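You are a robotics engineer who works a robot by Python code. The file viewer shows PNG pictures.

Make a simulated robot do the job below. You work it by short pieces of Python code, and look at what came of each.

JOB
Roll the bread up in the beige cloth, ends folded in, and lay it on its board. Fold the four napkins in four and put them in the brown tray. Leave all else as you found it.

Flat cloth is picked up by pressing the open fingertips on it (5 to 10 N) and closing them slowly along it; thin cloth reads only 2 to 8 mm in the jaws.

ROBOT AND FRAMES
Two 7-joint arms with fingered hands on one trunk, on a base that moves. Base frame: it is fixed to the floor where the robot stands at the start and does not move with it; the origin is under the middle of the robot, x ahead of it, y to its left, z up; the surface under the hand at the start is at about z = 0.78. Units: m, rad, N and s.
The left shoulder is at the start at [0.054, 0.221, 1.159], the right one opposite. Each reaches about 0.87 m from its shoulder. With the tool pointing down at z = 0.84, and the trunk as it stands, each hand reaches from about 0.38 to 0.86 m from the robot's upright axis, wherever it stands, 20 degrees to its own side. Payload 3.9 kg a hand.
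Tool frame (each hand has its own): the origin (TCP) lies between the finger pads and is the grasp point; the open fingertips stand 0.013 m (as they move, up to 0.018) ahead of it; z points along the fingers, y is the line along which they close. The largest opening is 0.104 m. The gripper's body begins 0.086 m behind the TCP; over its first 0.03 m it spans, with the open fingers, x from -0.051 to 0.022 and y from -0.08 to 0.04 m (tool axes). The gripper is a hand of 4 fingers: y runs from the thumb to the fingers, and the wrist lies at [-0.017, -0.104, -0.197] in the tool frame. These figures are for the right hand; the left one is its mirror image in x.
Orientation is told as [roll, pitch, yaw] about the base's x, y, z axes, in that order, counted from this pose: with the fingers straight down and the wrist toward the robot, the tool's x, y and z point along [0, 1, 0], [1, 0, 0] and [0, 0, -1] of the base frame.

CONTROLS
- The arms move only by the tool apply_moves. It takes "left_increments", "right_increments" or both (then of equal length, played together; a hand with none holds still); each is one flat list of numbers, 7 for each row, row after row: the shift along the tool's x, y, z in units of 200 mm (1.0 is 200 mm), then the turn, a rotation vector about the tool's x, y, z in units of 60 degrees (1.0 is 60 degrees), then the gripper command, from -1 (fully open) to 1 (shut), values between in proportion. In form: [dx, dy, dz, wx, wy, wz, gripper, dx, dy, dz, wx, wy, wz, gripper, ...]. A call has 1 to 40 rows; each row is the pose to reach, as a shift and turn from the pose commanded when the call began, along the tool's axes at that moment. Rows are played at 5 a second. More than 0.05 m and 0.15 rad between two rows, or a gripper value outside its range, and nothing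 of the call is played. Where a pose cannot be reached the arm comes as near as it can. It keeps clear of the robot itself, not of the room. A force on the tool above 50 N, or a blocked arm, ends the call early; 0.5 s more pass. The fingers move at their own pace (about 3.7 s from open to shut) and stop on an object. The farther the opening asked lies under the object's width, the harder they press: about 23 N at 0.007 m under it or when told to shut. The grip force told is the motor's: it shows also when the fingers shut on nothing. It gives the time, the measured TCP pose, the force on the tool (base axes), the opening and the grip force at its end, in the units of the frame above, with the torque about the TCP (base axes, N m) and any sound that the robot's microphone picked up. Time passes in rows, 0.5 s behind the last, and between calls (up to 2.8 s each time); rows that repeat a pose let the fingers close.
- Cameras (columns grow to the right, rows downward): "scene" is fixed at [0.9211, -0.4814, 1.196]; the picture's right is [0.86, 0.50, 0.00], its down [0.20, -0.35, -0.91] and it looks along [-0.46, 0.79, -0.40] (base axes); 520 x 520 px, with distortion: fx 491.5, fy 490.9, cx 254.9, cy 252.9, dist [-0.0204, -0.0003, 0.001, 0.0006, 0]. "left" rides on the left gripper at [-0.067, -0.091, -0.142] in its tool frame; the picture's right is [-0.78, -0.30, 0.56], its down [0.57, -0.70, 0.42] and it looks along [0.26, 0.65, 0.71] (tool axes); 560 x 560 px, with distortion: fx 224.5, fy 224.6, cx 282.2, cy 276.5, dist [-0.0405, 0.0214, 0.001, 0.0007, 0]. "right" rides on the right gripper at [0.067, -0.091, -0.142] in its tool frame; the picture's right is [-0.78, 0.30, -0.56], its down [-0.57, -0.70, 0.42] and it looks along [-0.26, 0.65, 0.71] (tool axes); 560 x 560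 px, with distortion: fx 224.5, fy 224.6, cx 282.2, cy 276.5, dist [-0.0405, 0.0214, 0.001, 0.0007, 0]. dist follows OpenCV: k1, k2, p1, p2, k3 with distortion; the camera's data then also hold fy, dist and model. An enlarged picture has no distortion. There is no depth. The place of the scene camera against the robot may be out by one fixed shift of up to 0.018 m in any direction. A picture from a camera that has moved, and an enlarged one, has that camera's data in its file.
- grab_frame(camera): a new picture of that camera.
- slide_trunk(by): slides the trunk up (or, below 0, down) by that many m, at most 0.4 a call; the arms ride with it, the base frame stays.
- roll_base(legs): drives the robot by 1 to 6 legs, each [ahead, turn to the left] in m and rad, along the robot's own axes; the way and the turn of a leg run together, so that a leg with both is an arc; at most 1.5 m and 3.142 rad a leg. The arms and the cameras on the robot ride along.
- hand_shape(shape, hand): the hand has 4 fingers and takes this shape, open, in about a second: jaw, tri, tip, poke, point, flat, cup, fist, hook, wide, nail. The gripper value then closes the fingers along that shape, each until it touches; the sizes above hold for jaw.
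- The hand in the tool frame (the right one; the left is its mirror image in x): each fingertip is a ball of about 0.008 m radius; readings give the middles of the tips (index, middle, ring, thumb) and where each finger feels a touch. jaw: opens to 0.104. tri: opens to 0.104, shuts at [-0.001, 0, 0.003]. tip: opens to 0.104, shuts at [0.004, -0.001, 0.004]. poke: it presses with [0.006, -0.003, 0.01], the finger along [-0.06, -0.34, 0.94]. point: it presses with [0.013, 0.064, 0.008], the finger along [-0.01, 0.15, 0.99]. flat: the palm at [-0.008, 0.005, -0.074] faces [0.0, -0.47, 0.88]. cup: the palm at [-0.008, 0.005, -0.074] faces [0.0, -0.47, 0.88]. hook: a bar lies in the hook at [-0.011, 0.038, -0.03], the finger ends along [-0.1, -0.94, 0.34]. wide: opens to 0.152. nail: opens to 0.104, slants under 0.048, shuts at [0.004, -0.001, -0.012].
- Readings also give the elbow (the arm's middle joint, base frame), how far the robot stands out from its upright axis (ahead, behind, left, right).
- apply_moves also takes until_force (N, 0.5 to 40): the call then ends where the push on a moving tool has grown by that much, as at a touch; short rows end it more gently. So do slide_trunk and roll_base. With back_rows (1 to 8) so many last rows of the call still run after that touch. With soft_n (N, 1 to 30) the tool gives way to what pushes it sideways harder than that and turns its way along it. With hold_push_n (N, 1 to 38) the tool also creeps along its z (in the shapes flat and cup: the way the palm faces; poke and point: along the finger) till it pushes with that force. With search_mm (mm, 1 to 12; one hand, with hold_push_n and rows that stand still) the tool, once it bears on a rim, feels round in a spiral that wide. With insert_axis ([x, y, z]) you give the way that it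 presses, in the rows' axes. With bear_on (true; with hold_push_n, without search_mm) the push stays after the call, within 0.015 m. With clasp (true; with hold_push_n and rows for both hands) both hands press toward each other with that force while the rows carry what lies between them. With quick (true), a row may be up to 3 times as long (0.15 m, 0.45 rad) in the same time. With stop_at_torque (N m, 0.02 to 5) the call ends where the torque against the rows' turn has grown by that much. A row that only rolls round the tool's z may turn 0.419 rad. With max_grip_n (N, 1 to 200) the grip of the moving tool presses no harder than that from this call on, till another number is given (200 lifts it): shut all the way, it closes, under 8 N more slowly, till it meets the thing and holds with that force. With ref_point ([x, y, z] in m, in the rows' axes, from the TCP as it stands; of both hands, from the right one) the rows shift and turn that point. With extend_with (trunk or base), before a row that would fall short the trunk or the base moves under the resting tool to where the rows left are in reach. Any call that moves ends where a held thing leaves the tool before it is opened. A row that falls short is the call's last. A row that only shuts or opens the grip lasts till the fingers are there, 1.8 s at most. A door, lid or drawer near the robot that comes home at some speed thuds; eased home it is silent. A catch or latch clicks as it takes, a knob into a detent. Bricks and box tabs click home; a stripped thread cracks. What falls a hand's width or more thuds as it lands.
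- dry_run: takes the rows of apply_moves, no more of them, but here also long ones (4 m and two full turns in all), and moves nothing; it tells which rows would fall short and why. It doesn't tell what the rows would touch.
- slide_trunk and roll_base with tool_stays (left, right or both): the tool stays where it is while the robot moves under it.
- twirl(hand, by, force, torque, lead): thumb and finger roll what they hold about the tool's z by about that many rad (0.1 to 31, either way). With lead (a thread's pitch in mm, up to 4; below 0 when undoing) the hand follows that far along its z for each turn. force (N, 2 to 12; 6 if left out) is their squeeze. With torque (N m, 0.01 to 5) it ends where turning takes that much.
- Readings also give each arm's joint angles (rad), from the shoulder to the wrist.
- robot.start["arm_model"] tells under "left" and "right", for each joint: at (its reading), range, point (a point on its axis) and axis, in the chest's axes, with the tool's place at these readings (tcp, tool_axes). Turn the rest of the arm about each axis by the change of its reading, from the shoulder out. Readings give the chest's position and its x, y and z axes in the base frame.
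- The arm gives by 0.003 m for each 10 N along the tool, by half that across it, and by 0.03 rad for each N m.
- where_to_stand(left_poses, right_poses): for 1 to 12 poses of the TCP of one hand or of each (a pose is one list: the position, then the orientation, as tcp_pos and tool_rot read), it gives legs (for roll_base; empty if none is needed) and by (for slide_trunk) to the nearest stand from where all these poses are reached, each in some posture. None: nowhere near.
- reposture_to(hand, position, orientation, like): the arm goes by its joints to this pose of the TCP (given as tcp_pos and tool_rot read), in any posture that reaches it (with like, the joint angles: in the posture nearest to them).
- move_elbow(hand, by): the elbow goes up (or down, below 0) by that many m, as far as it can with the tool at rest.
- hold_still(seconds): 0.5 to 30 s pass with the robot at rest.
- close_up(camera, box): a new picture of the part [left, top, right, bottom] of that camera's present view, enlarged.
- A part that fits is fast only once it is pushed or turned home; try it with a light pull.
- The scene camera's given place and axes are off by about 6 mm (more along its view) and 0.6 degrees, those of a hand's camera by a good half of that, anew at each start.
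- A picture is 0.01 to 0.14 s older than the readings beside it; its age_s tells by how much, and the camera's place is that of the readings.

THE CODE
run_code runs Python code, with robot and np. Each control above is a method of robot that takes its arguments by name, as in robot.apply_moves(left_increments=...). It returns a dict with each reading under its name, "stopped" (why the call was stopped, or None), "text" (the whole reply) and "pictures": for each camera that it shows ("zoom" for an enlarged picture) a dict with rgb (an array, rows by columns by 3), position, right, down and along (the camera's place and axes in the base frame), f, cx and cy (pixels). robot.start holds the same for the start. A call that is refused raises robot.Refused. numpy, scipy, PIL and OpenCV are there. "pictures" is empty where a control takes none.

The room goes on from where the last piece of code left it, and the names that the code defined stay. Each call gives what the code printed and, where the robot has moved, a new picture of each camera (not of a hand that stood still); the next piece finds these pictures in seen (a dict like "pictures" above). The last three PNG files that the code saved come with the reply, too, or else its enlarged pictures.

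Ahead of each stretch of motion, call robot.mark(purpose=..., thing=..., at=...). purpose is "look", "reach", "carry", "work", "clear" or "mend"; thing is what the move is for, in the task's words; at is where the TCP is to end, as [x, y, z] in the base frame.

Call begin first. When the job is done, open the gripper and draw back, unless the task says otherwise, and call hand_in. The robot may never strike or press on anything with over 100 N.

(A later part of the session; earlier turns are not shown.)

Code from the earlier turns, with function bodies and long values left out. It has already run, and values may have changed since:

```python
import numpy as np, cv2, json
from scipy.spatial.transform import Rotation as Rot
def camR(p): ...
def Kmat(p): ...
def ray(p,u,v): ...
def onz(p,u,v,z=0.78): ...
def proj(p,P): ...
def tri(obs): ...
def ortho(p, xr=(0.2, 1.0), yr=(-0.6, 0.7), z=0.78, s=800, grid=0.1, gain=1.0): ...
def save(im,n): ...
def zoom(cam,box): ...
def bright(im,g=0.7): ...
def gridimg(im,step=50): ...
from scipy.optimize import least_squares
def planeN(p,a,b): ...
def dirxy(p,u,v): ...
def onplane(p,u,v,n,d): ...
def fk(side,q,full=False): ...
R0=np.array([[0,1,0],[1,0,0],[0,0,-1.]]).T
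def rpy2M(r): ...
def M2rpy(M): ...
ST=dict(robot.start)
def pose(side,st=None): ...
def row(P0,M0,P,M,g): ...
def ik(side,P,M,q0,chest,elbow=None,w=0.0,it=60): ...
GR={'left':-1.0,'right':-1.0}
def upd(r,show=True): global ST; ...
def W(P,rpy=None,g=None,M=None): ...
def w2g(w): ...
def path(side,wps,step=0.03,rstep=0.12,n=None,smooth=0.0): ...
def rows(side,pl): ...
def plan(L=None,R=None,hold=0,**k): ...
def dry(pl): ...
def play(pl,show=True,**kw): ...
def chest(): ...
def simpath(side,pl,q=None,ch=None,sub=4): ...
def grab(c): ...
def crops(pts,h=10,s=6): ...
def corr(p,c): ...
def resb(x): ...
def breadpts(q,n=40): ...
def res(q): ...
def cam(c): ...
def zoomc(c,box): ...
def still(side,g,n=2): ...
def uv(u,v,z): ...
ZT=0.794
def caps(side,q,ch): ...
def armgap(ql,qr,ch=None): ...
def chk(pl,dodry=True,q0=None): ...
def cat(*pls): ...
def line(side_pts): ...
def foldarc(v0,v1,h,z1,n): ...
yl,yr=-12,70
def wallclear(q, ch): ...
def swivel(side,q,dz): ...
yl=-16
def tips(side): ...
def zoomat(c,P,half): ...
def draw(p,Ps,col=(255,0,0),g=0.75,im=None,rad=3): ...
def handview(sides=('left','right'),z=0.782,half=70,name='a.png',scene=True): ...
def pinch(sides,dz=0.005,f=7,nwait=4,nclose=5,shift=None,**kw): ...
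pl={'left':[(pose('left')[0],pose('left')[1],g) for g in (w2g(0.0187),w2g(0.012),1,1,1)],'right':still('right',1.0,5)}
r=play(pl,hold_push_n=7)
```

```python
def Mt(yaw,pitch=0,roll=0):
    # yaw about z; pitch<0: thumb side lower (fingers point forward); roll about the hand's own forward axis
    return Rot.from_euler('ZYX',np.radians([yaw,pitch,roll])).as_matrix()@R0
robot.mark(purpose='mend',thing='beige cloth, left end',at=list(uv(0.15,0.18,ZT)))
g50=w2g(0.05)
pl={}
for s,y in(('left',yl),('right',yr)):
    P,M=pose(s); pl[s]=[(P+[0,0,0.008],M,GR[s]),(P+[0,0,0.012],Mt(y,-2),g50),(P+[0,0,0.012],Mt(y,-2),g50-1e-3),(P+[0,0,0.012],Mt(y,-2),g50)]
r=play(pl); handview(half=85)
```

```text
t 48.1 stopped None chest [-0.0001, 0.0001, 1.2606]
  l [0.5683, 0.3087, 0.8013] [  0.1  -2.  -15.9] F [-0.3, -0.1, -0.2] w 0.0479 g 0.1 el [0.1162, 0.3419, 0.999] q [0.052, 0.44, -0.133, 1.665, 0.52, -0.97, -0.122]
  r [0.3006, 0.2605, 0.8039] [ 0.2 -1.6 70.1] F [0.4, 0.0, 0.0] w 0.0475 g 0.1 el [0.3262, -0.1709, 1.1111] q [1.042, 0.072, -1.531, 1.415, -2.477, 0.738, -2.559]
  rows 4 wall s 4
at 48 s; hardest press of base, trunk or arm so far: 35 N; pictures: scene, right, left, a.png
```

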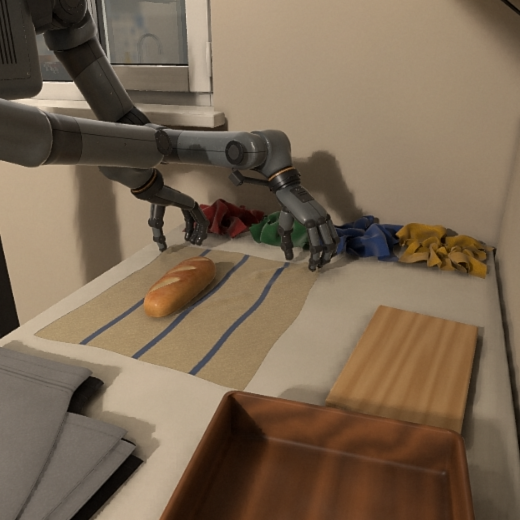

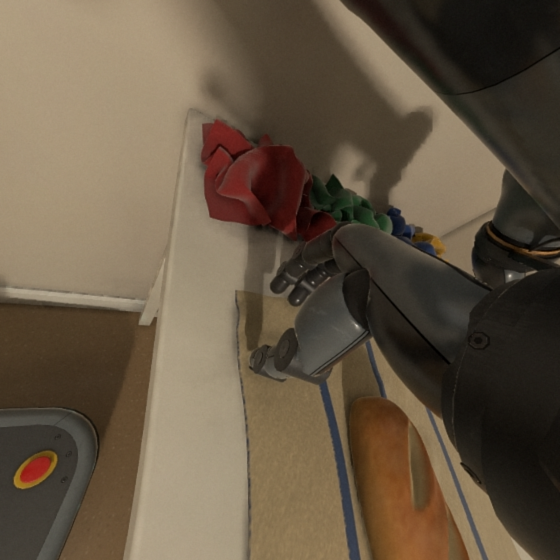

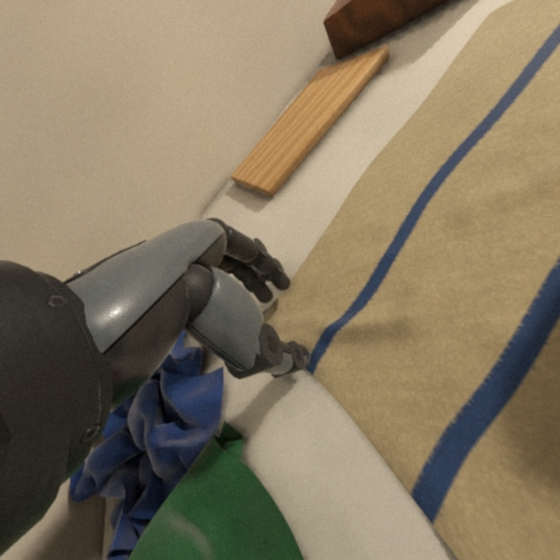

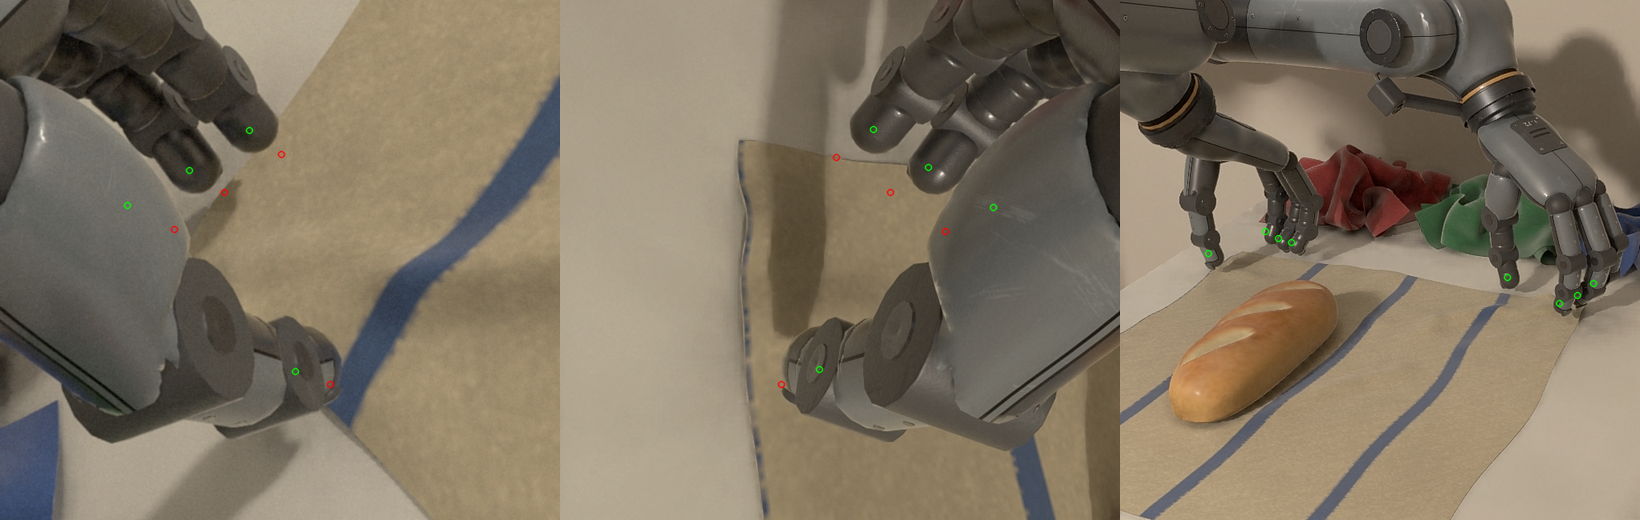

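```python
def cop(s):
    P,M=pose(s); F=M.T@np.array(ST[s+'_force']); T=M.T@np.array(ST[s+'_torque'])
    # contact at depth 0.012: T = r x F
    return np.array([-(T[1]-0.012*F[0])/F[2],(T[0]+0.012*F[1])/F[2]]).round(4),F.round(1),T.round(3)
print({s:cop(s)[1:] for s in('left','right')})
pl={}
for s,y in(('left',yl),('right',yr)):
    P,M=pose(s); Pn=P-0.010*M[:,1]*[1,1,0]+(np.array([0,-0.005,0]) if s=='left' else np.array([0.003,0,0])); 
    pl[s]=[(np.r_[Pn[:2],0.799],Mt(y,-2),g50)]+[(np.r_[Pn[:2],0.795],Mt(y,-2),g50)]*5
r=play(pl,hold_push_n=9)
for s in('left','right'): print(s,cop(s),ST[s+'_fingertips'],r.get(s+'_touch'),r.get(s+'_mean force'),tips(s)[:,2])
```

```text
{'left': (array([-0.2, -0.3,  0.2]), array([-0.045,  0.024, -0.019])), 'right': (array([-0.4,  0.1,  0. ]), array([ 0.02 ,  0.057, -0.028]))}
t 49.6 stopped None chest [-0.0014, -0.0007, 1.2607]
  l [0.5593, 0.3062, 0.7926] [  0.1  -1.8 -16. ] F [-0.8, 0.8, 8.4] w 0.0502 g 0.1 el [0.1089, 0.341, 0.9968] q [0.03, 0.435, -0.14, 1.667, 0.513, -0.955, -0.126]
  r [0.2996, 0.2518, 0.7947] [-0.1 -1.8 70.2] F [1.8, 0.6, 9.3] w 0.0499 g 0.1 el [0.3251, -0.1759, 1.1079] q [1.031, 0.087, -1.55, 1.422, -2.498, 0.719, -2.546]
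  rows 6 wall s 5
left (array([-0.0011, -0.0298]), array([ 0.6, -0.7, -8.4]), array([ 0.26 , -0.002,  0.02 ])) [[-0.0099, 0.0326, 0.0038], [0.0116, 0.0335, 0.0035], [0.032, 0.033, -0.0007], [-0.0003, -0.0338, 0.0029]] [None, None, None, [-0.0046, -0.0395, 0.0116]] [-0.72, 0.61, 9.91] [0.7898 0.7902 0.7944 0.7887]
right (array([ 0.0048, -0.0361]), array([-1.5,  1.5, -9.3]), array([ 0.317,  0.026, -0.06 ])) [[0.01, 0.0321, 0.0034], [-0.0101, 0.0327, 0.0038], [-0.0324, 0.0322, 0.0006], [0.0005, -0.0329, 0.0033]] None [1.59, 0.33, 11.29] [0.7923 0.792  0.7952 0.7903]
at 50 s; hardest press of base, trunk or arm so far: 35 N; pictures: scene, right, left
```

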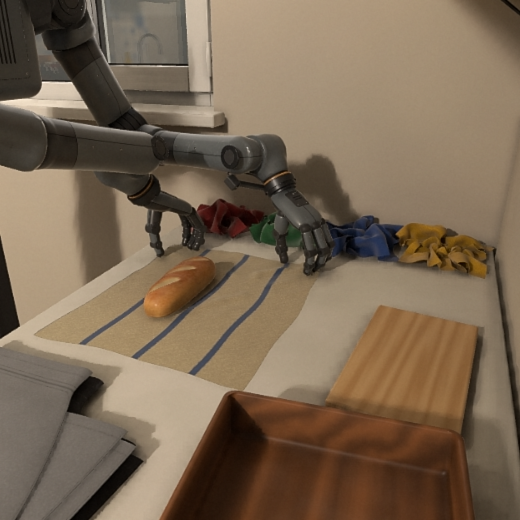

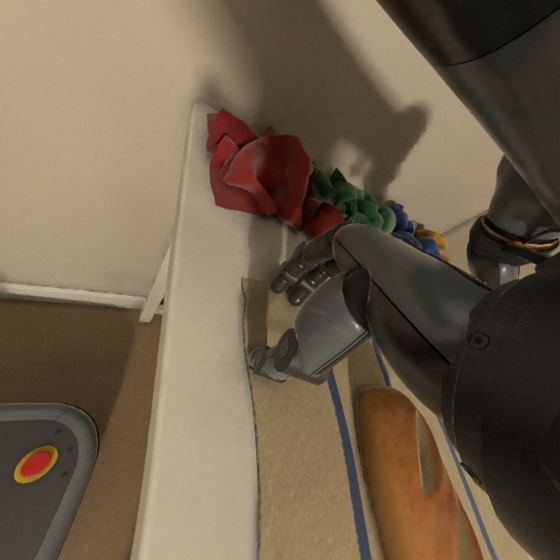

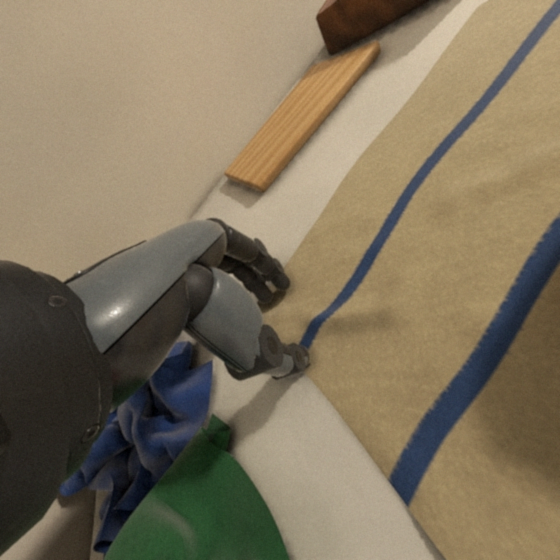

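```python
def closing(s,yaw,w0,w1,p0,p1,dw=0.004,shift=(0,0,0)):
    P,M=pose(s); n=max(1,int(round(abs(w0-w1)/dw)))
    return [(P+np.array(shift)*k/n,Mt(yaw,p0+(p1-p0)*k/n),w2g(w0+(w1-w0)*k/n)) for k in range(0,n+1)]
robot.mark(purpose='work',thing='beige cloth, left end',at=list(uv(0.135,0.035,0.81)))
pl={'left':closing('left',yl,0.05,0.026,-0.9,-1.6),'right':closing('right',yr,0.05,0.026,-0.6,-1.6)}
for s in pl: pl[s]=[pl[s][0]]+pl[s]+[pl[s][-1]]
r=play(pl,hold_push_n=9,max_grip_n=12)
for s in('left','right'): print(s,cop(s),ST[s+'_fingertips'],r.get(s+'_touch'),r.get(s+'_mean force'),tips(s)[:,2])
handview()
```

```text
t 51.9 stopped None chest [-0.0018, -0.0011, 1.2608]
  l [0.5597, 0.3053, 0.791] [ -0.2  -2.  -16.3] F [-0.7, 0.3, 9.6] w 0.0203 g 1.4 el [0.1089, 0.341, 0.9981] q [0.031, 0.435, -0.14, 1.66, 0.525, -0.948, -0.134]
  r [0.3003, 0.2531, 0.7927] [ 0.1 -2.3 69.7] F [1.9, 1.0, 10.9] w 0.0194 g 1.1 el [0.324, -0.176, 1.1059] q [1.023, 0.086, -1.55, 1.415, -2.513, 0.71, -2.534]
  rows 9 wall s 10
left (array([-0.0025, -0.015 ]), array([ 0.1, -0.4, -9.6]), array([ 0.15 , -0.023,  0.009])) [[-0.0078, 0.0164, 0.0035], [0.0101, 0.0182, 0.0028], [0.0312, 0.0137, 0.0], [-0.0004, -0.0135, 0.0017]] [None, None, None, [-0.0054, -0.0173, 0.0118]] None [0.7881 0.7888 0.7914 0.7888]
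right (array([ 0.0054, -0.0027]), array([ -1.4,   2. , -10.8]), array([ 0.004,  0.041, -0.008])) [[0.0082, 0.0151, 0.0031], [-0.011, 0.0177, 0.0027], [-0.0312, 0.0139, -0.0003], [0.0015, -0.0113, 0.0009]] [None, None, None, [0.0037, -0.0127, 0.0108]] None [0.7902 0.7907 0.7935 0.7914]
at 52 s; hardest press of base, trunk or arm so far: 35 N; pictures: scene, right, left, a.png
```

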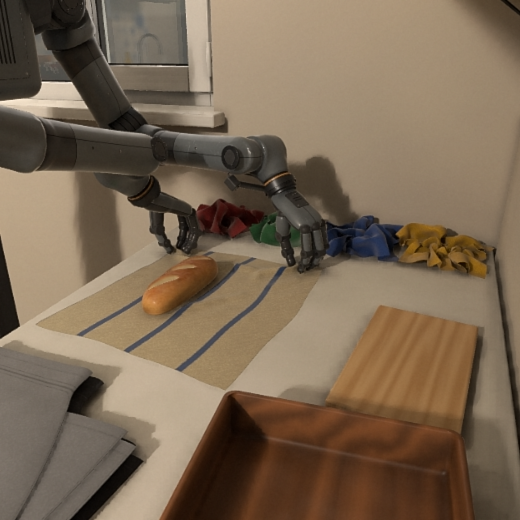

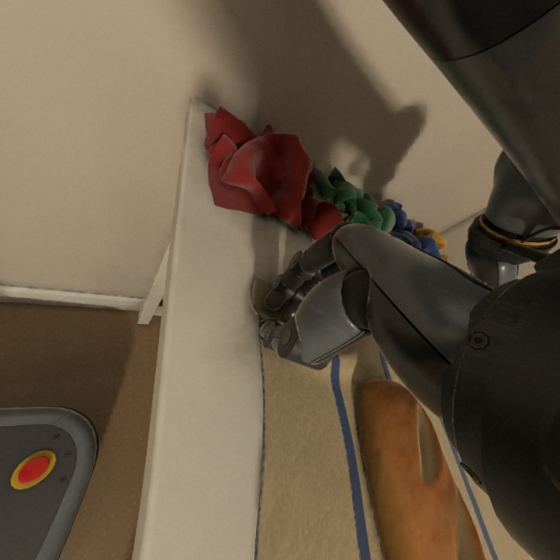

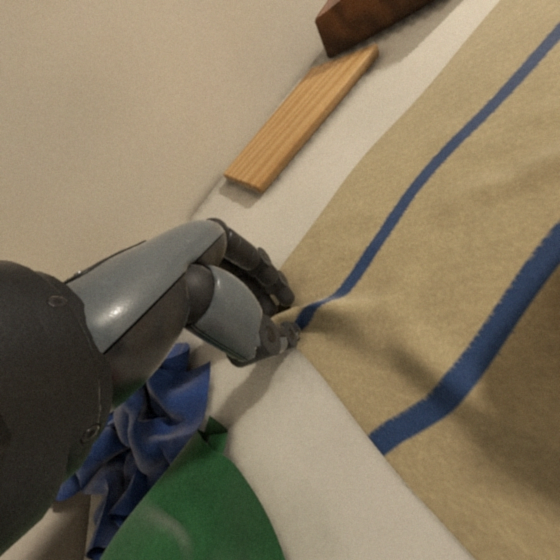

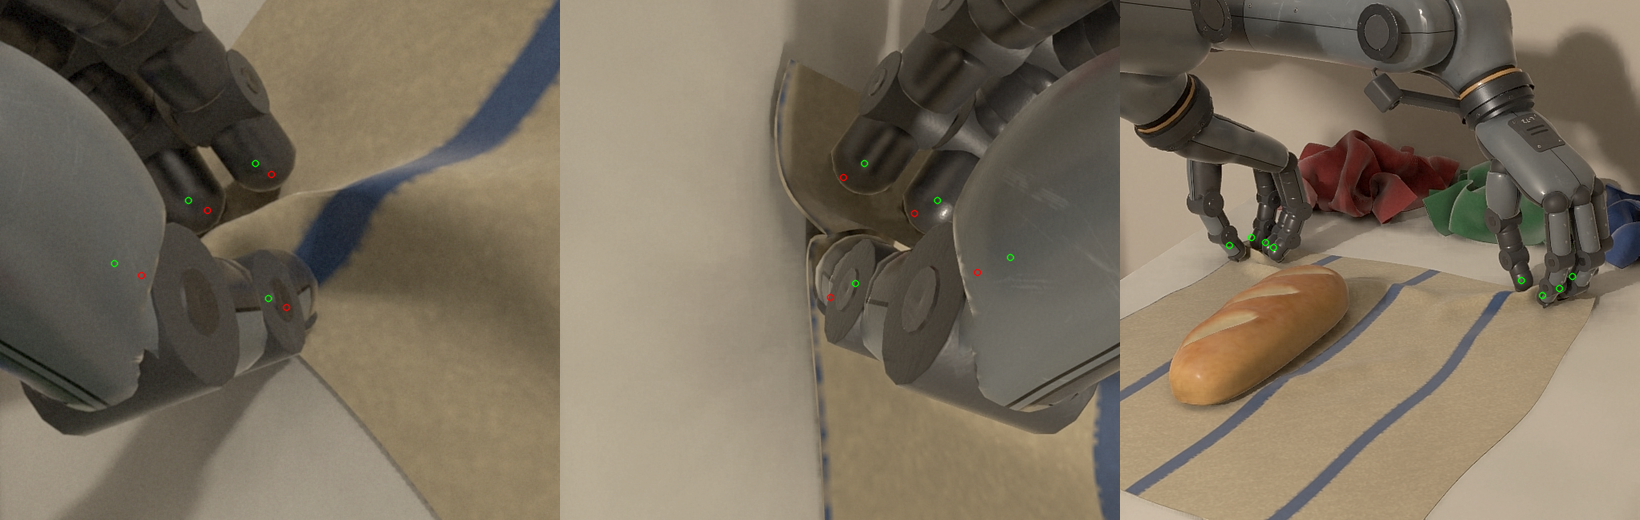

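```python
pl={'left':closing('left',yl,0.02,0.0,-1.6,-2.0),'right':closing('right',yr,0.02,0.0,-2.0,-2.6)}
for s in pl: pl[s]=pl[s]+[pl[s][-1]]*2
r=play(pl,hold_push_n=8,max_grip_n=12)
for s in('left','right'): print(s,cop(s),ST[s+'_fingertips'],r.get(s+'_touch'),r.get(s+'_mean force'),tips(s)[:,2])
handview()
```

```text
t 54.5 stopped None chest [-0.0019, -0.0009, 1.2608]
  l [0.5592, 0.3056, 0.7902] [  0.2  -2.1 -15.8] F [-2.6, 0.3, 9.2] w 0.0094 g 11.9 el [0.1078, 0.339, 0.997] q [0.026, 0.429, -0.141, 1.662, 0.504, -0.942, -0.124]
  r [0.2999, 0.2531, 0.7924] [-0.2 -2.7 69.7] F [1.7, 1.0, 9.4] w 0.0077 g 12.4 el [0.3231, -0.1771, 1.106] q [1.019, 0.089, -1.55, 1.424, -2.531, 0.709, -2.524]
  rows 8 wall s 9
left (array([-0.0038,  0.0075]), array([-0.4, -2.3, -9.3]), array([-0.043, -0.04 ,  0.008])) [[-0.0075, 0.0086, 0.0023], [0.0107, 0.0117, 0.0025], [0.0301, 0.0077, -0.0001], [-0.0015, -0.0065, 0.0015]] [None, None, None, [-0.0059, -0.0085, 0.0116]] [-1.78, 0.1, 8.39] [0.7882 0.7882 0.7907 0.7885]
right (array([0.0088, 0.0074]), array([-1.3,  2. , -9.3]), array([-0.093,  0.067, -0.007])) [[0.0079, 0.0102, 0.0027], [-0.0108, 0.0098, 0.0032], [-0.0299, 0.0073, -0.0006], [0.0001, -0.0036, 0.0006]] [[0.0123, 0.0105, 0.0124], None, None, None] [1.36, 0.73, 9.08] [0.7902 0.7897 0.7935 0.7916]
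at 55 s; hardest press of base, trunk or arm so far: 35 N; pictures: scene, right, left, a.png
```

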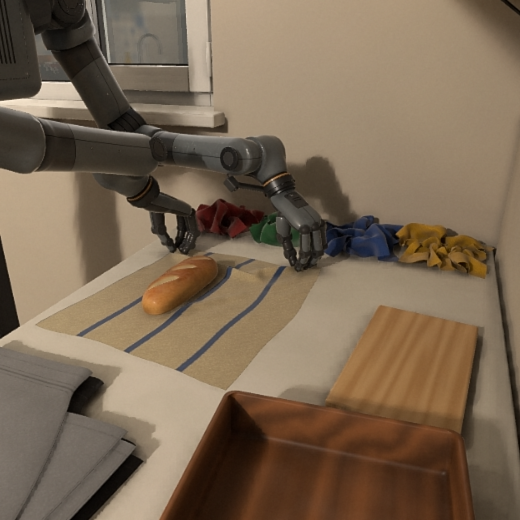

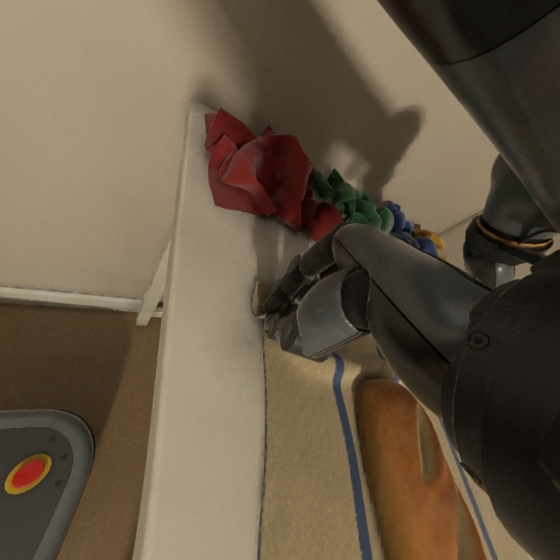

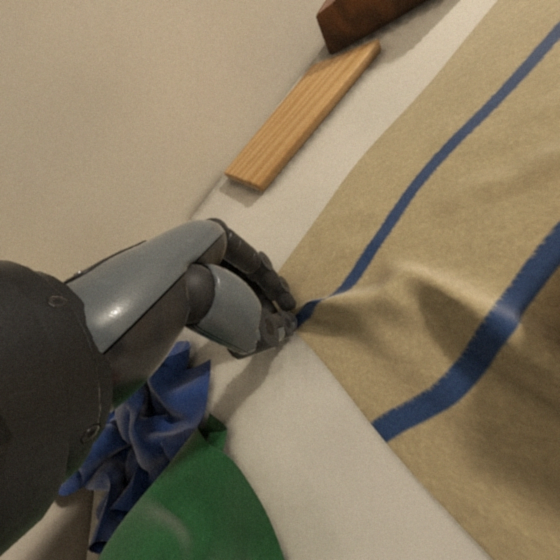

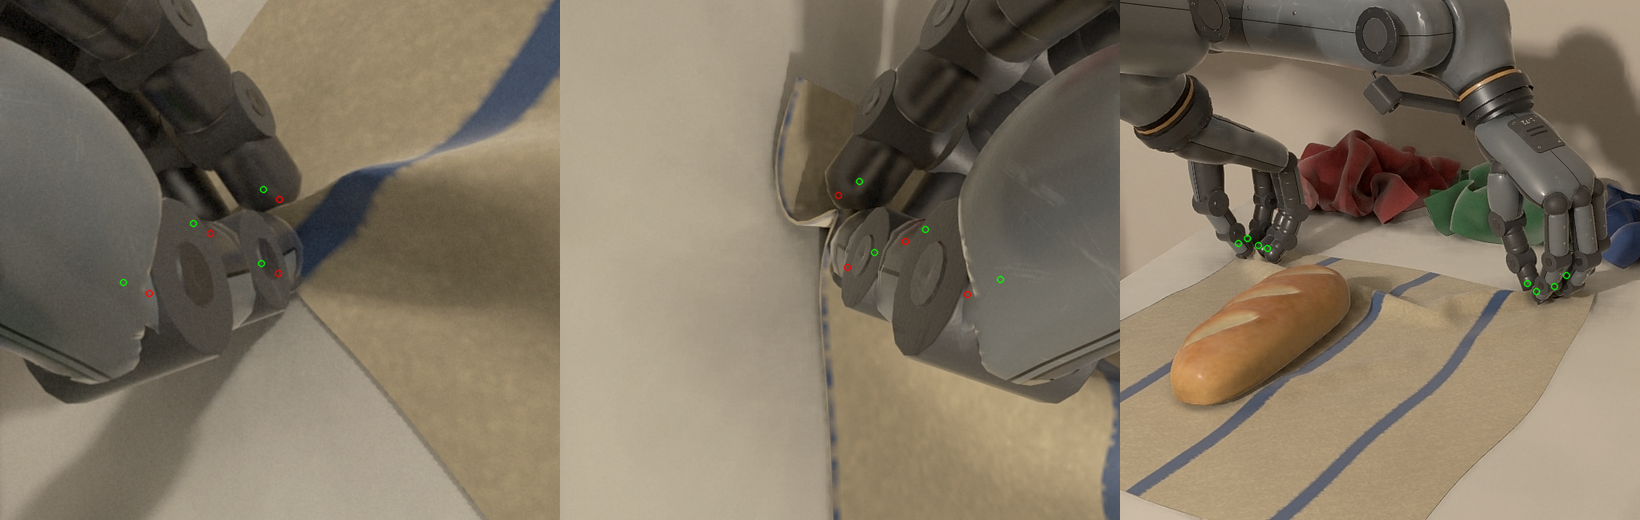

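```python
def breadmask(p):
    h=cv2.cvtColor(p['rgb'],cv2.COLOR_RGB2HSV); m=((h[...,0]>=5)&(h[...,0]<=17)&(h[...,1]>145)).astype(np.uint8)
    m=cv2.morphologyEx(m,cv2.MORPH_OPEN,np.ones((5,5),np.uint8)); n,l,st,_=cv2.connectedComponentsWithStats(m); k=1+st[1:,4].argmax()
    return cv2.convexHull(np.argwhere(l==k)[:,::-1].astype(np.int32))[:,0]
p=zoomc('scene',[120,220,250,350]); hb=breadmask(p)
def bq(x): return [x[0],x[1],0.8015,x[2],0.096,0.030,0.029,3.4,0.019,2.4]
def res(x):
    h=cv2.convexHull(proj(p,breadpts(bq(x))).astype(np.float32)); return [cv2.pointPolygonTest(h,(float(u),float(v)),True) for u,v in hb]
x=least_squares(res,[0.433,0.12,0.11],diff_step=2e-3,loss='soft_l1').x; print(x,np.degrees(x[2]))
im=bright(p['rgb']).copy(); cv2.polylines(im,[cv2.convexHull(proj(p,breadpts(bq(x))).astype(np.float32)).astype(np.int32)],True,(0,255,0),1); cv2.polylines(im,[hb],True,(255,0,0),1)
save(np.hstack([im[:500],ortho(cam('scene'),xr=(0.22,0.72),yr=(-0.15,0.38),s=1000,grid=0.05,gain=1.2)]),'a.png')
```

```text
[0.4425 0.1051 0.0544] 3.1185994876628205
at 55 s; hardest press of base, trunk or arm so far: 35 N; pictures: a.png
```

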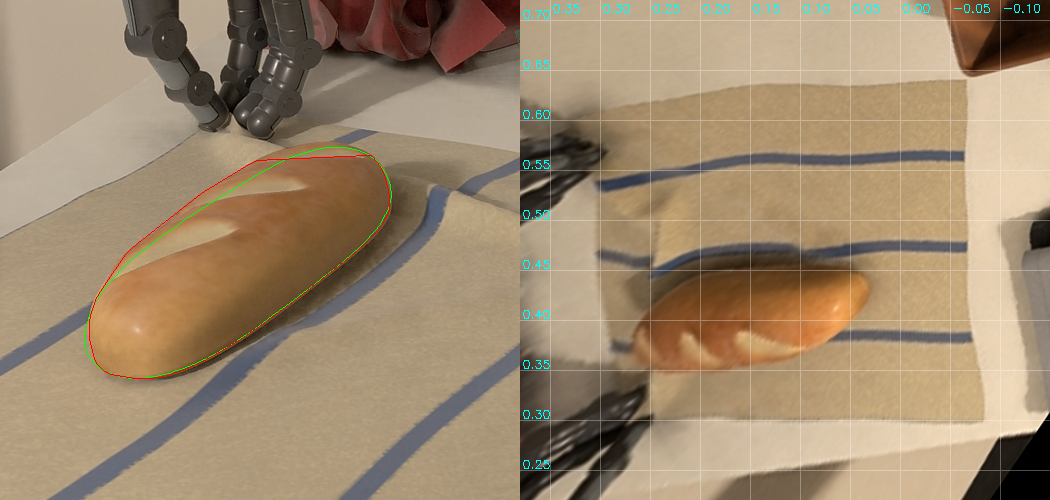

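```python
a_=np.radians(3); U=np.array([np.cos(a_),np.sin(a_),0]); V=np.array([-np.sin(a_),np.cos(a_),0]); B=np.array([0.433,0.118,0.0])
def ML(pts): return [(np.array(P,float),M,g) for P,M,g in pts]
PL,_=pose('left'); PR,_=pose('right')
up={'left':path('left',[W([0.560,0.300,0.815],M=Mt(yl,-2)),W([0.561,0.275,0.85],M=Mt(yl,-2,3)),W([0.563,0.235,0.872],M=Mt(yl,-2,6)),W([0.565,0.205,0.872],M=Mt(yl,-2,8))],n=9,smooth=1),
    'right':path('right',[W([0.301,0.252,0.812],M=Mt(yr,-4)),W([0.304,0.24,0.84],M=Mt(yr,-10)),W([0.309,0.215,0.855],M=Mt(yr,-18)),W([0.313,0.192,0.855],M=Mt(yr,-24))],n=9,smooth=1)}
print(Mt(yl,-2,8)[:,2],Mt(yr,-24)[:,2]); chk(up)
r=play(up,max_grip_n=25)
handview(half=120)
```

```text
[ 0.0716  0.1243 -0.9897] [ 0.1391  0.3822 -0.9135]
  left err 0.0000 margin [1.18 0.73 2.24 0.63 2.36 0.82 2.87] elbow end [0.125 0.304 0.987] q [ 0.09  0.32 -0.33  1.88  0.12 -1.19  0.13] ('wall,sill', array([0.095, 0.04 ]))
  right err 0.0100 margin [1.85 0.51 1.03 0.63 0.02 1.29 0.43] elbow end [ 0.273 -0.316  1.068] q [ 0.7   0.51 -1.35  1.89 -2.84  0.5  -2.57] 
  gap (0.032, 2, 5) row 9 of 9
  dry: every row is in reach
t 57.0 stopped None chest [0.0006, 0.0008, 1.2604]
  l [0.5654, 0.2058, 0.8666] [  7.6  -1.8 -16. ] F [-0.2, 0.1, -0.5] w 0.0012 g 22.5 el [0.1248, 0.3049, 0.987] q [0.087, 0.325, -0.33, 1.873, 0.122, -1.18, 0.134]
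  r [0.3144, 0.1918, 0.8505] [ -0.2 -23.4  70.2] F [0.1, -0.1, 0.0] w 0.0042 g 23.2 el [0.2727, -0.3161, 1.0659] q [0.695, 0.506, -1.349, 1.881, -2.85, 0.499, -2.59]
  rows 9 wall s 12
at 57 s; hardest press of base, trunk or arm so far: 35 N; pictures: scene, right, left, a.png
```

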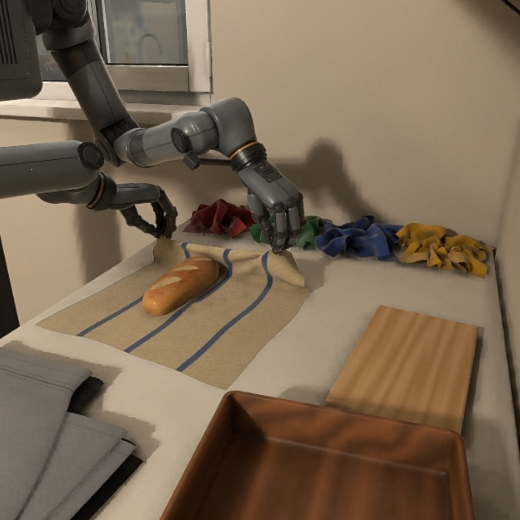

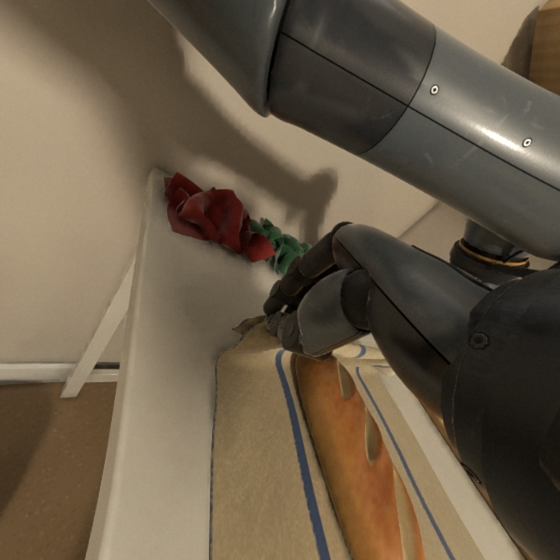

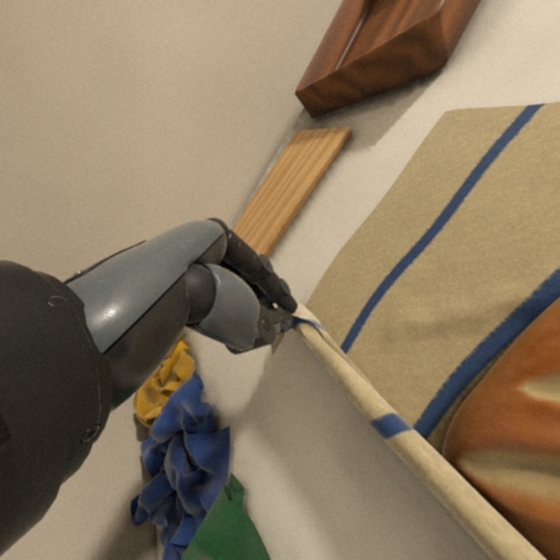

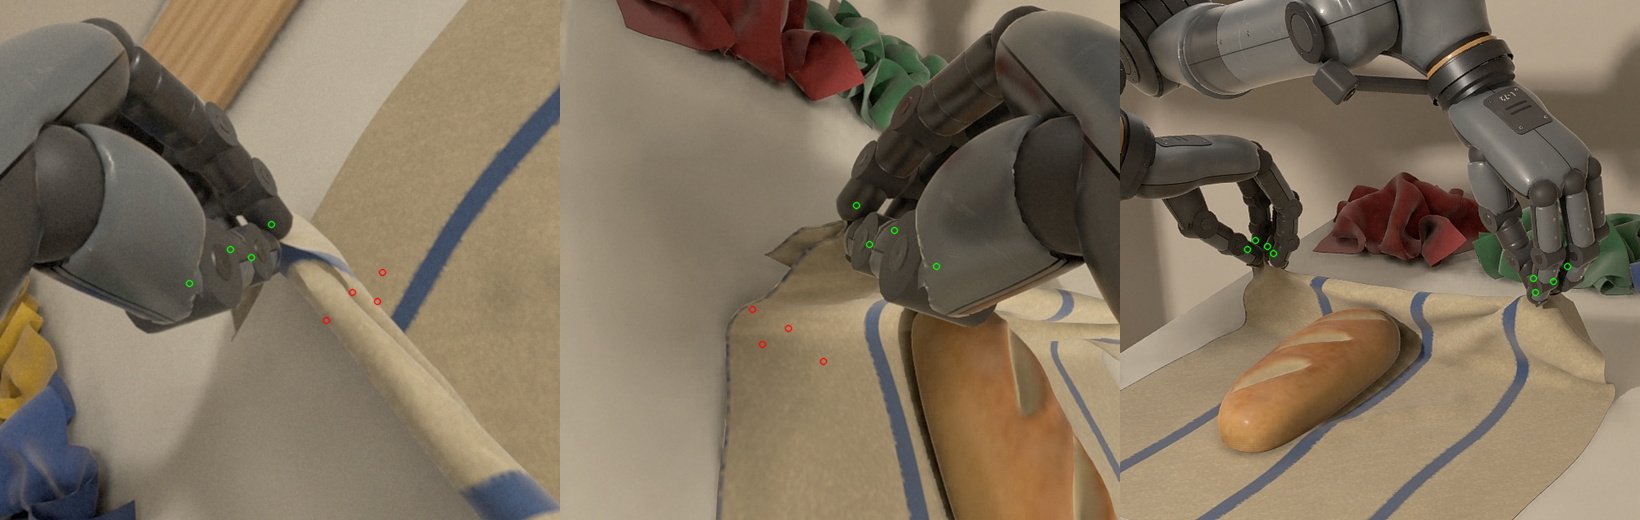

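```python
dn={'left':path('left',[W([0.565,0.175,0.862],M=Mt(yl,-2,10)),W([0.563,0.15,0.84],M=Mt(yl,-2,12)),W([0.556,0.140,0.812],M=Mt(yl,-2,14))],n=7,smooth=1),
    'right':path('right',[W([0.317,0.168,0.85],M=Mt(yr+3,-24)),W([0.321,0.150,0.832],M=Mt(yr+5,-24)),W([0.326,0.143,0.81],M=Mt(yr+7,-24))],n=7,smooth=1)}
chk(dn)
r=play(dn)
handview(half=120)
```

```text
left err 0.0000 margin [1.23 0.61 2.04 0.65 2.66 0.83 2.71] elbow end [0.119 0.268 0.977] q [ 0.08  0.21 -0.52  1.7  -0.21 -1.07  0.3 ] ('wall,sill', array([0.138, 0.084]))
  right err 0.0000 margin [1.87 0.95 1.05 0.62 0.04 1.55 0.39] elbow end [ 0.296 -0.339  1.105] q [ 0.83  0.63 -1.52  1.79 -2.74  0.19 -2.61] 
  gap (0.029, 2, 5) row 3 of 7
  dry: every row is in reach
t 58.7 stopped None chest [0.0004, -0.0001, 1.2602]
  l [0.556, 0.1392, 0.8113] [ 14.   -1.9 -15.9] F [-0.3, 0.2, 0.0] w 0.0012 g 22.8 el [0.1188, 0.267, 0.977] q [0.075, 0.206, -0.518, 1.7, -0.206, -1.068, 0.295]
  r [0.3261, 0.1415, 0.8096] [  0.5 -24.2  76.8] F [0.2, 0.0, 0.2] w 0.0042 g 23.1 el [0.2961, -0.3402, 1.1061] q [0.838, 0.63, -1.525, 1.782, -2.742, 0.182, -2.602]
  rows 7 wall s 9
at 59 s; hardest press of base, trunk or arm so far: 35 N; pictures: scene, right, left, a.png
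```

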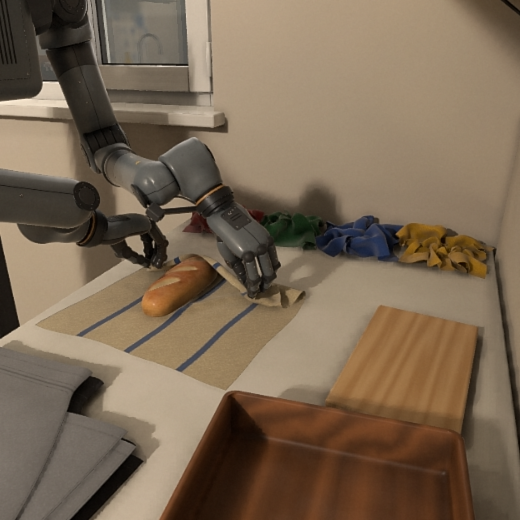

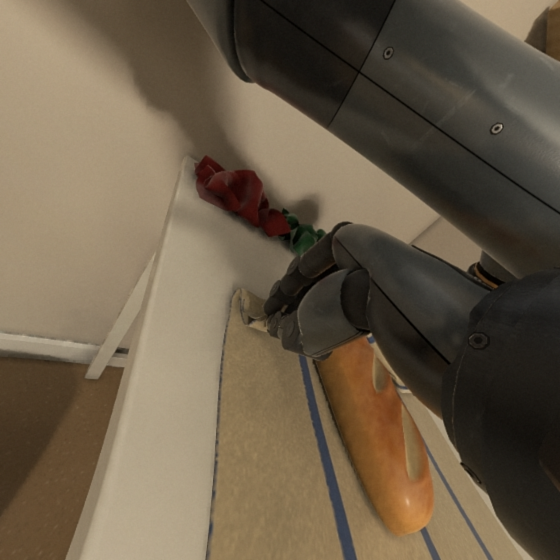

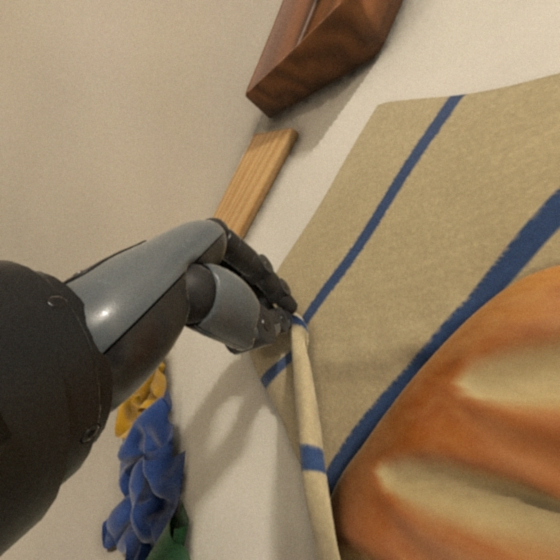

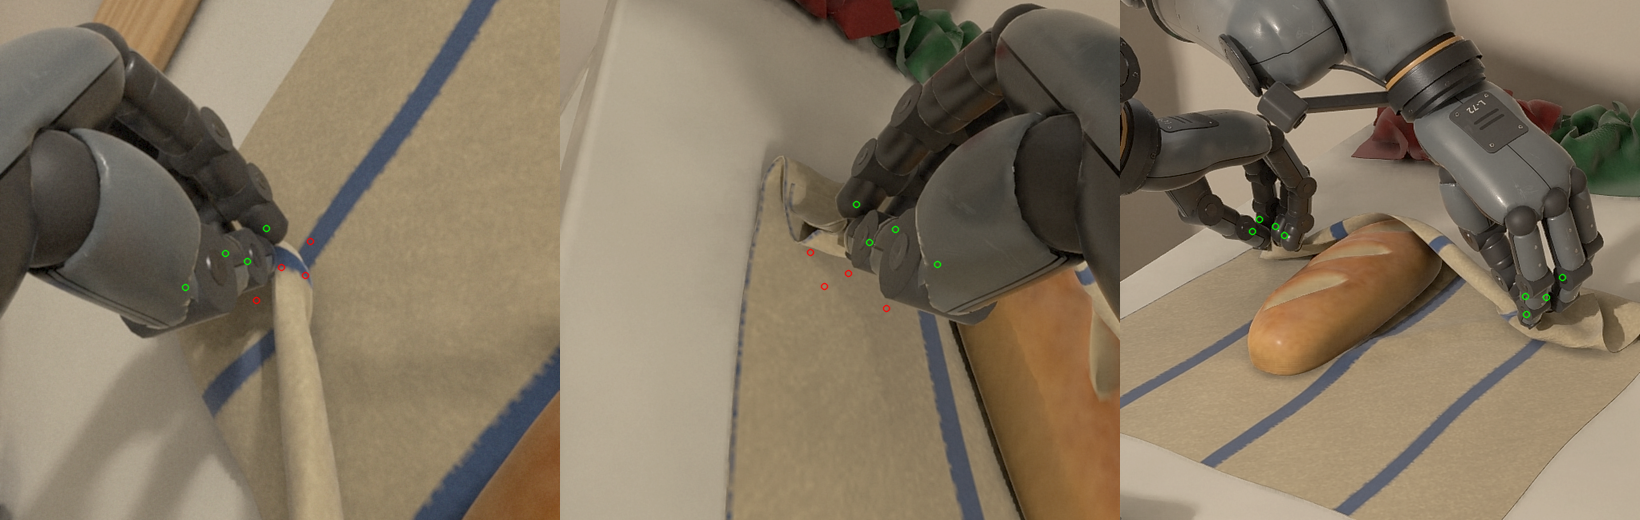

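```python
ps=zoomc('scene',[140,220,260,340]); pL=cam('left'); pz=zoomc('left',[260,380,440,560])
save(np.hstack([bright(ps['rgb']),bright(pz['rgb'])[:520]]),'a.png')
im=bright(ps['rgb']).copy()
x=[0.433,0.118,np.radians(3)]; P=breadpts(bq(x)); cv2.polylines(im,[cv2.convexHull(proj(ps,P).astype(np.float32)).astype(np.int32)],True,(0,255,0),1)
for v in (0.04,0.05,0.06,0.07,0.08): 
    t=v/0.096; r_=(1-t**3.4)**(1/2.4); im=draw(ps,[uv(0,v,0.8015+0.029*r_)],im=im)
save(im,'b.png')
```

```text
at 59 s; hardest press of base, trunk or arm so far: 35 N; pictures: a.png, b.png
```

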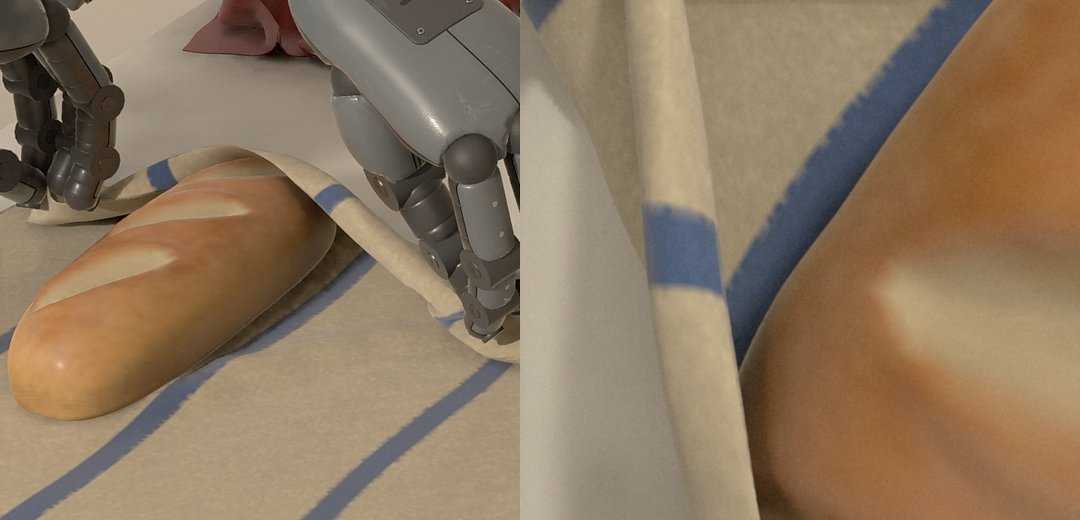

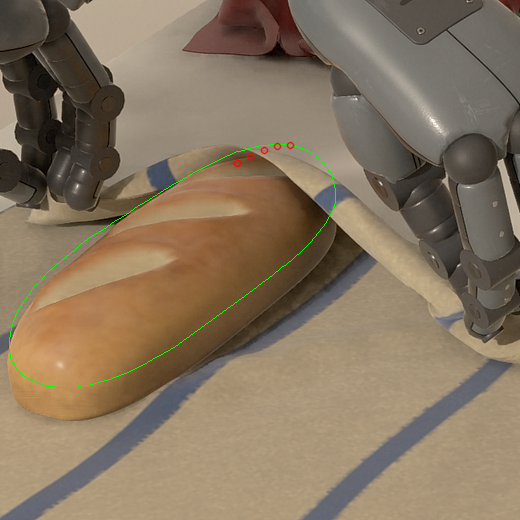

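```python
pR=cam('right')
obs=[(ps,[(9,365),(15,400),(45,416),(85,420),(130,405),(200,363),(270,310),(320,260),(335,230),(15,335),(40,295),(90,248),(150,200)]),
 (pR,[(408,533),(390,527),(372,497),(352,455),(333,405),(320,370),(425,525),(434,505),(430,470),(415,430),(398,400)]),
 (pL,[(560,266),(500,292),(440,345),(380,420),(342,480),(335,510)])]
def res(x):
    out=[]
    for p,pp in obs:
        h=cv2.convexHull(proj(p,breadpts([x[0],x[1],x[3],x[2],x[4],x[5],x[6],3.4,x[3]-0.782,2.4])).astype(np.float32)); s=250/p['f']
        out+=[cv2.pointPolygonTest(h,(float(u),float(v)),True)*s for u,v in pp]
    return out+[(x[3]-0.80)/0.003,(x[4]-0.095)/0.002,(x[5]-0.03)/0.002,(x[6]-0.03)/0.003]
rr=least_squares(res,[0.433,0.105,0.05,0.8,0.095,0.03,0.03],diff_step=2e-3,x_scale=0.01); print(rr.x,np.abs(rr.fun).mean())
print(tri([(ps,331,195),(pz,680-520,245)]))
```

```text
[0.4319 0.1166 0.0828 0.786  0.0929 0.0348 0.038 ] 1.2982336980254858
(array([0.4701, 0.1675, 0.8204]), [array([-0.7,  0.8]), array([-2.6,  0.3])])
at 59 s; hardest press of base, trunk or arm so far: 35 N; pictures: none, as the robot has not moved
```

```python
robot.mark(purpose='clear',thing='beige cloth, left end',at=[0.55,0.13,0.88])
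pl={}
for s in('left','right'):
    P,M=pose(s); pl[s]=[(P,M,w2g(0.012)),(P+[0,0,0.001],M,w2g(0.024)),(P+[0,0,0.003],M,w2g(0.035)),(P+[0,0,0.008],M,w2g(0.04)),(P+[0,-0.002,0.02],M,w2g(0.045)),(P+[0,-0.006,0.04],M,g50),(P+[0,-0.014,0.065],M,g50)]
chk(pl); r=play(pl)
save(bright(zoomc('scene',[30,200,330,420])['rgb']),'a.png')
```

```text
left err 0.0000 margin [1.23 0.59 2.05 0.67 2.66 0.75 2.71] elbow end [0.134 0.26  0.979] q [ 0.12  0.19 -0.52  1.84 -0.18 -1.26  0.26] ('wall,sill', array([0.169, 0.115]))
  right err 0.0000 margin [1.99 1.03 1.04 0.53 0.12 1.74 0.4 ] elbow end [ 0.308 -0.365  1.146] q [ 0.94  0.76 -1.5   1.98 -2.64  0.27 -2.58] 
  gap (0.01, 2, 5) row 7 of 7
  dry: every row is in reach
t 61.1 stopped None chest [0.0003, -0.0002, 1.2607]
  l [0.5564, 0.1256, 0.8771] [ 14.   -2.  -15.9] F [-0.1, 0.0, 0.0] w 0.0488 g 0.0 el [0.137, 0.268, 0.9812] q [0.134, 0.215, -0.531, 1.847, -0.169, -1.26, 0.283]
  r [0.3255, 0.1279, 0.8747] [  0.4 -24.1  76.7] F [-0.1, -0.1, 0.0] w 0.0494 g 0.2 el [0.3071, -0.3653, 1.1461] q [0.937, 0.757, -1.496, 1.984, -2.646, 0.272, -2.583]
  rows 7 wall s 11
at 61 s; hardest press of base, trunk or arm so far: 35 N; pictures: scene, right, left, a.png
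```

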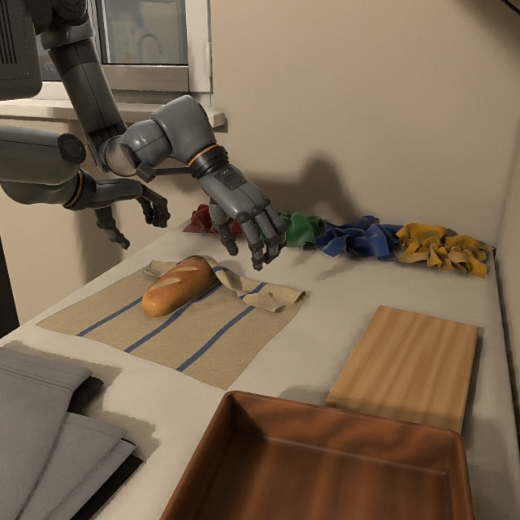

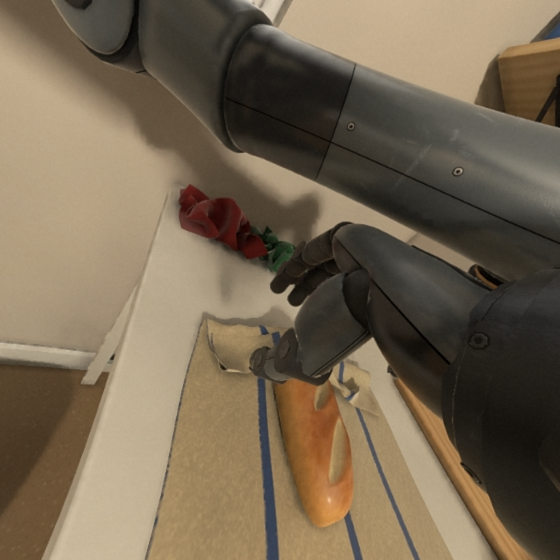

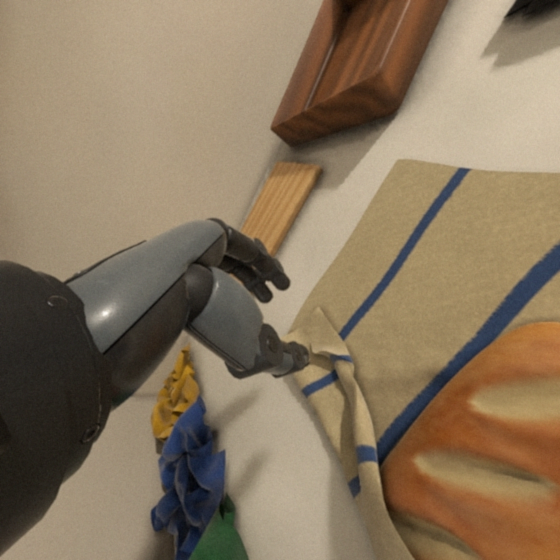

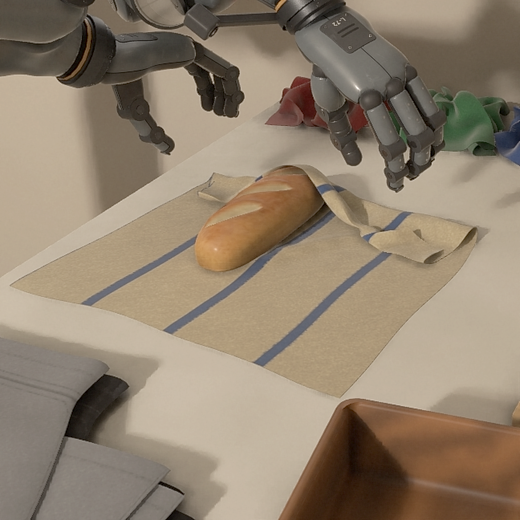

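```python
def views3(xr,yr,z=0.782,s=1000,cams=('scene','left','right'),name='a.png',gain=1.25):
    save(np.hstack([ortho(cam(c),xr=xr,yr=yr,z=z,s=s,grid=0.05,gain=gain) for c in cams]),name)
views3((0.25,0.70),(-0.15,0.30),s=1200)
s_=cam('scene'); print(onz(s_,37,323,0.781),onz(s_,225,390,0.781),[onz(s_,*q,0.781) for q in ((79,335),(127,351),(179,369))])
l_=cam('left'); print(onz(l_,399,159,0.781),onz(l_,464,168,0.781))
```

```text
[ 0.3007 -0.0797  0.781 ] [ 0.6411 -0.0674  0.781 ] [array([ 0.3842, -0.0707,  0.781 ]), array([ 0.4753, -0.0656,  0.781 ]), array([ 0.5645, -0.0619,  0.781 ])]
[ 0.637 -0.068  0.781] [ 0.5638 -0.0657  0.781 ]
at 61 s; hardest press of base, trunk or arm so far: 35 N; pictures: a.png
```

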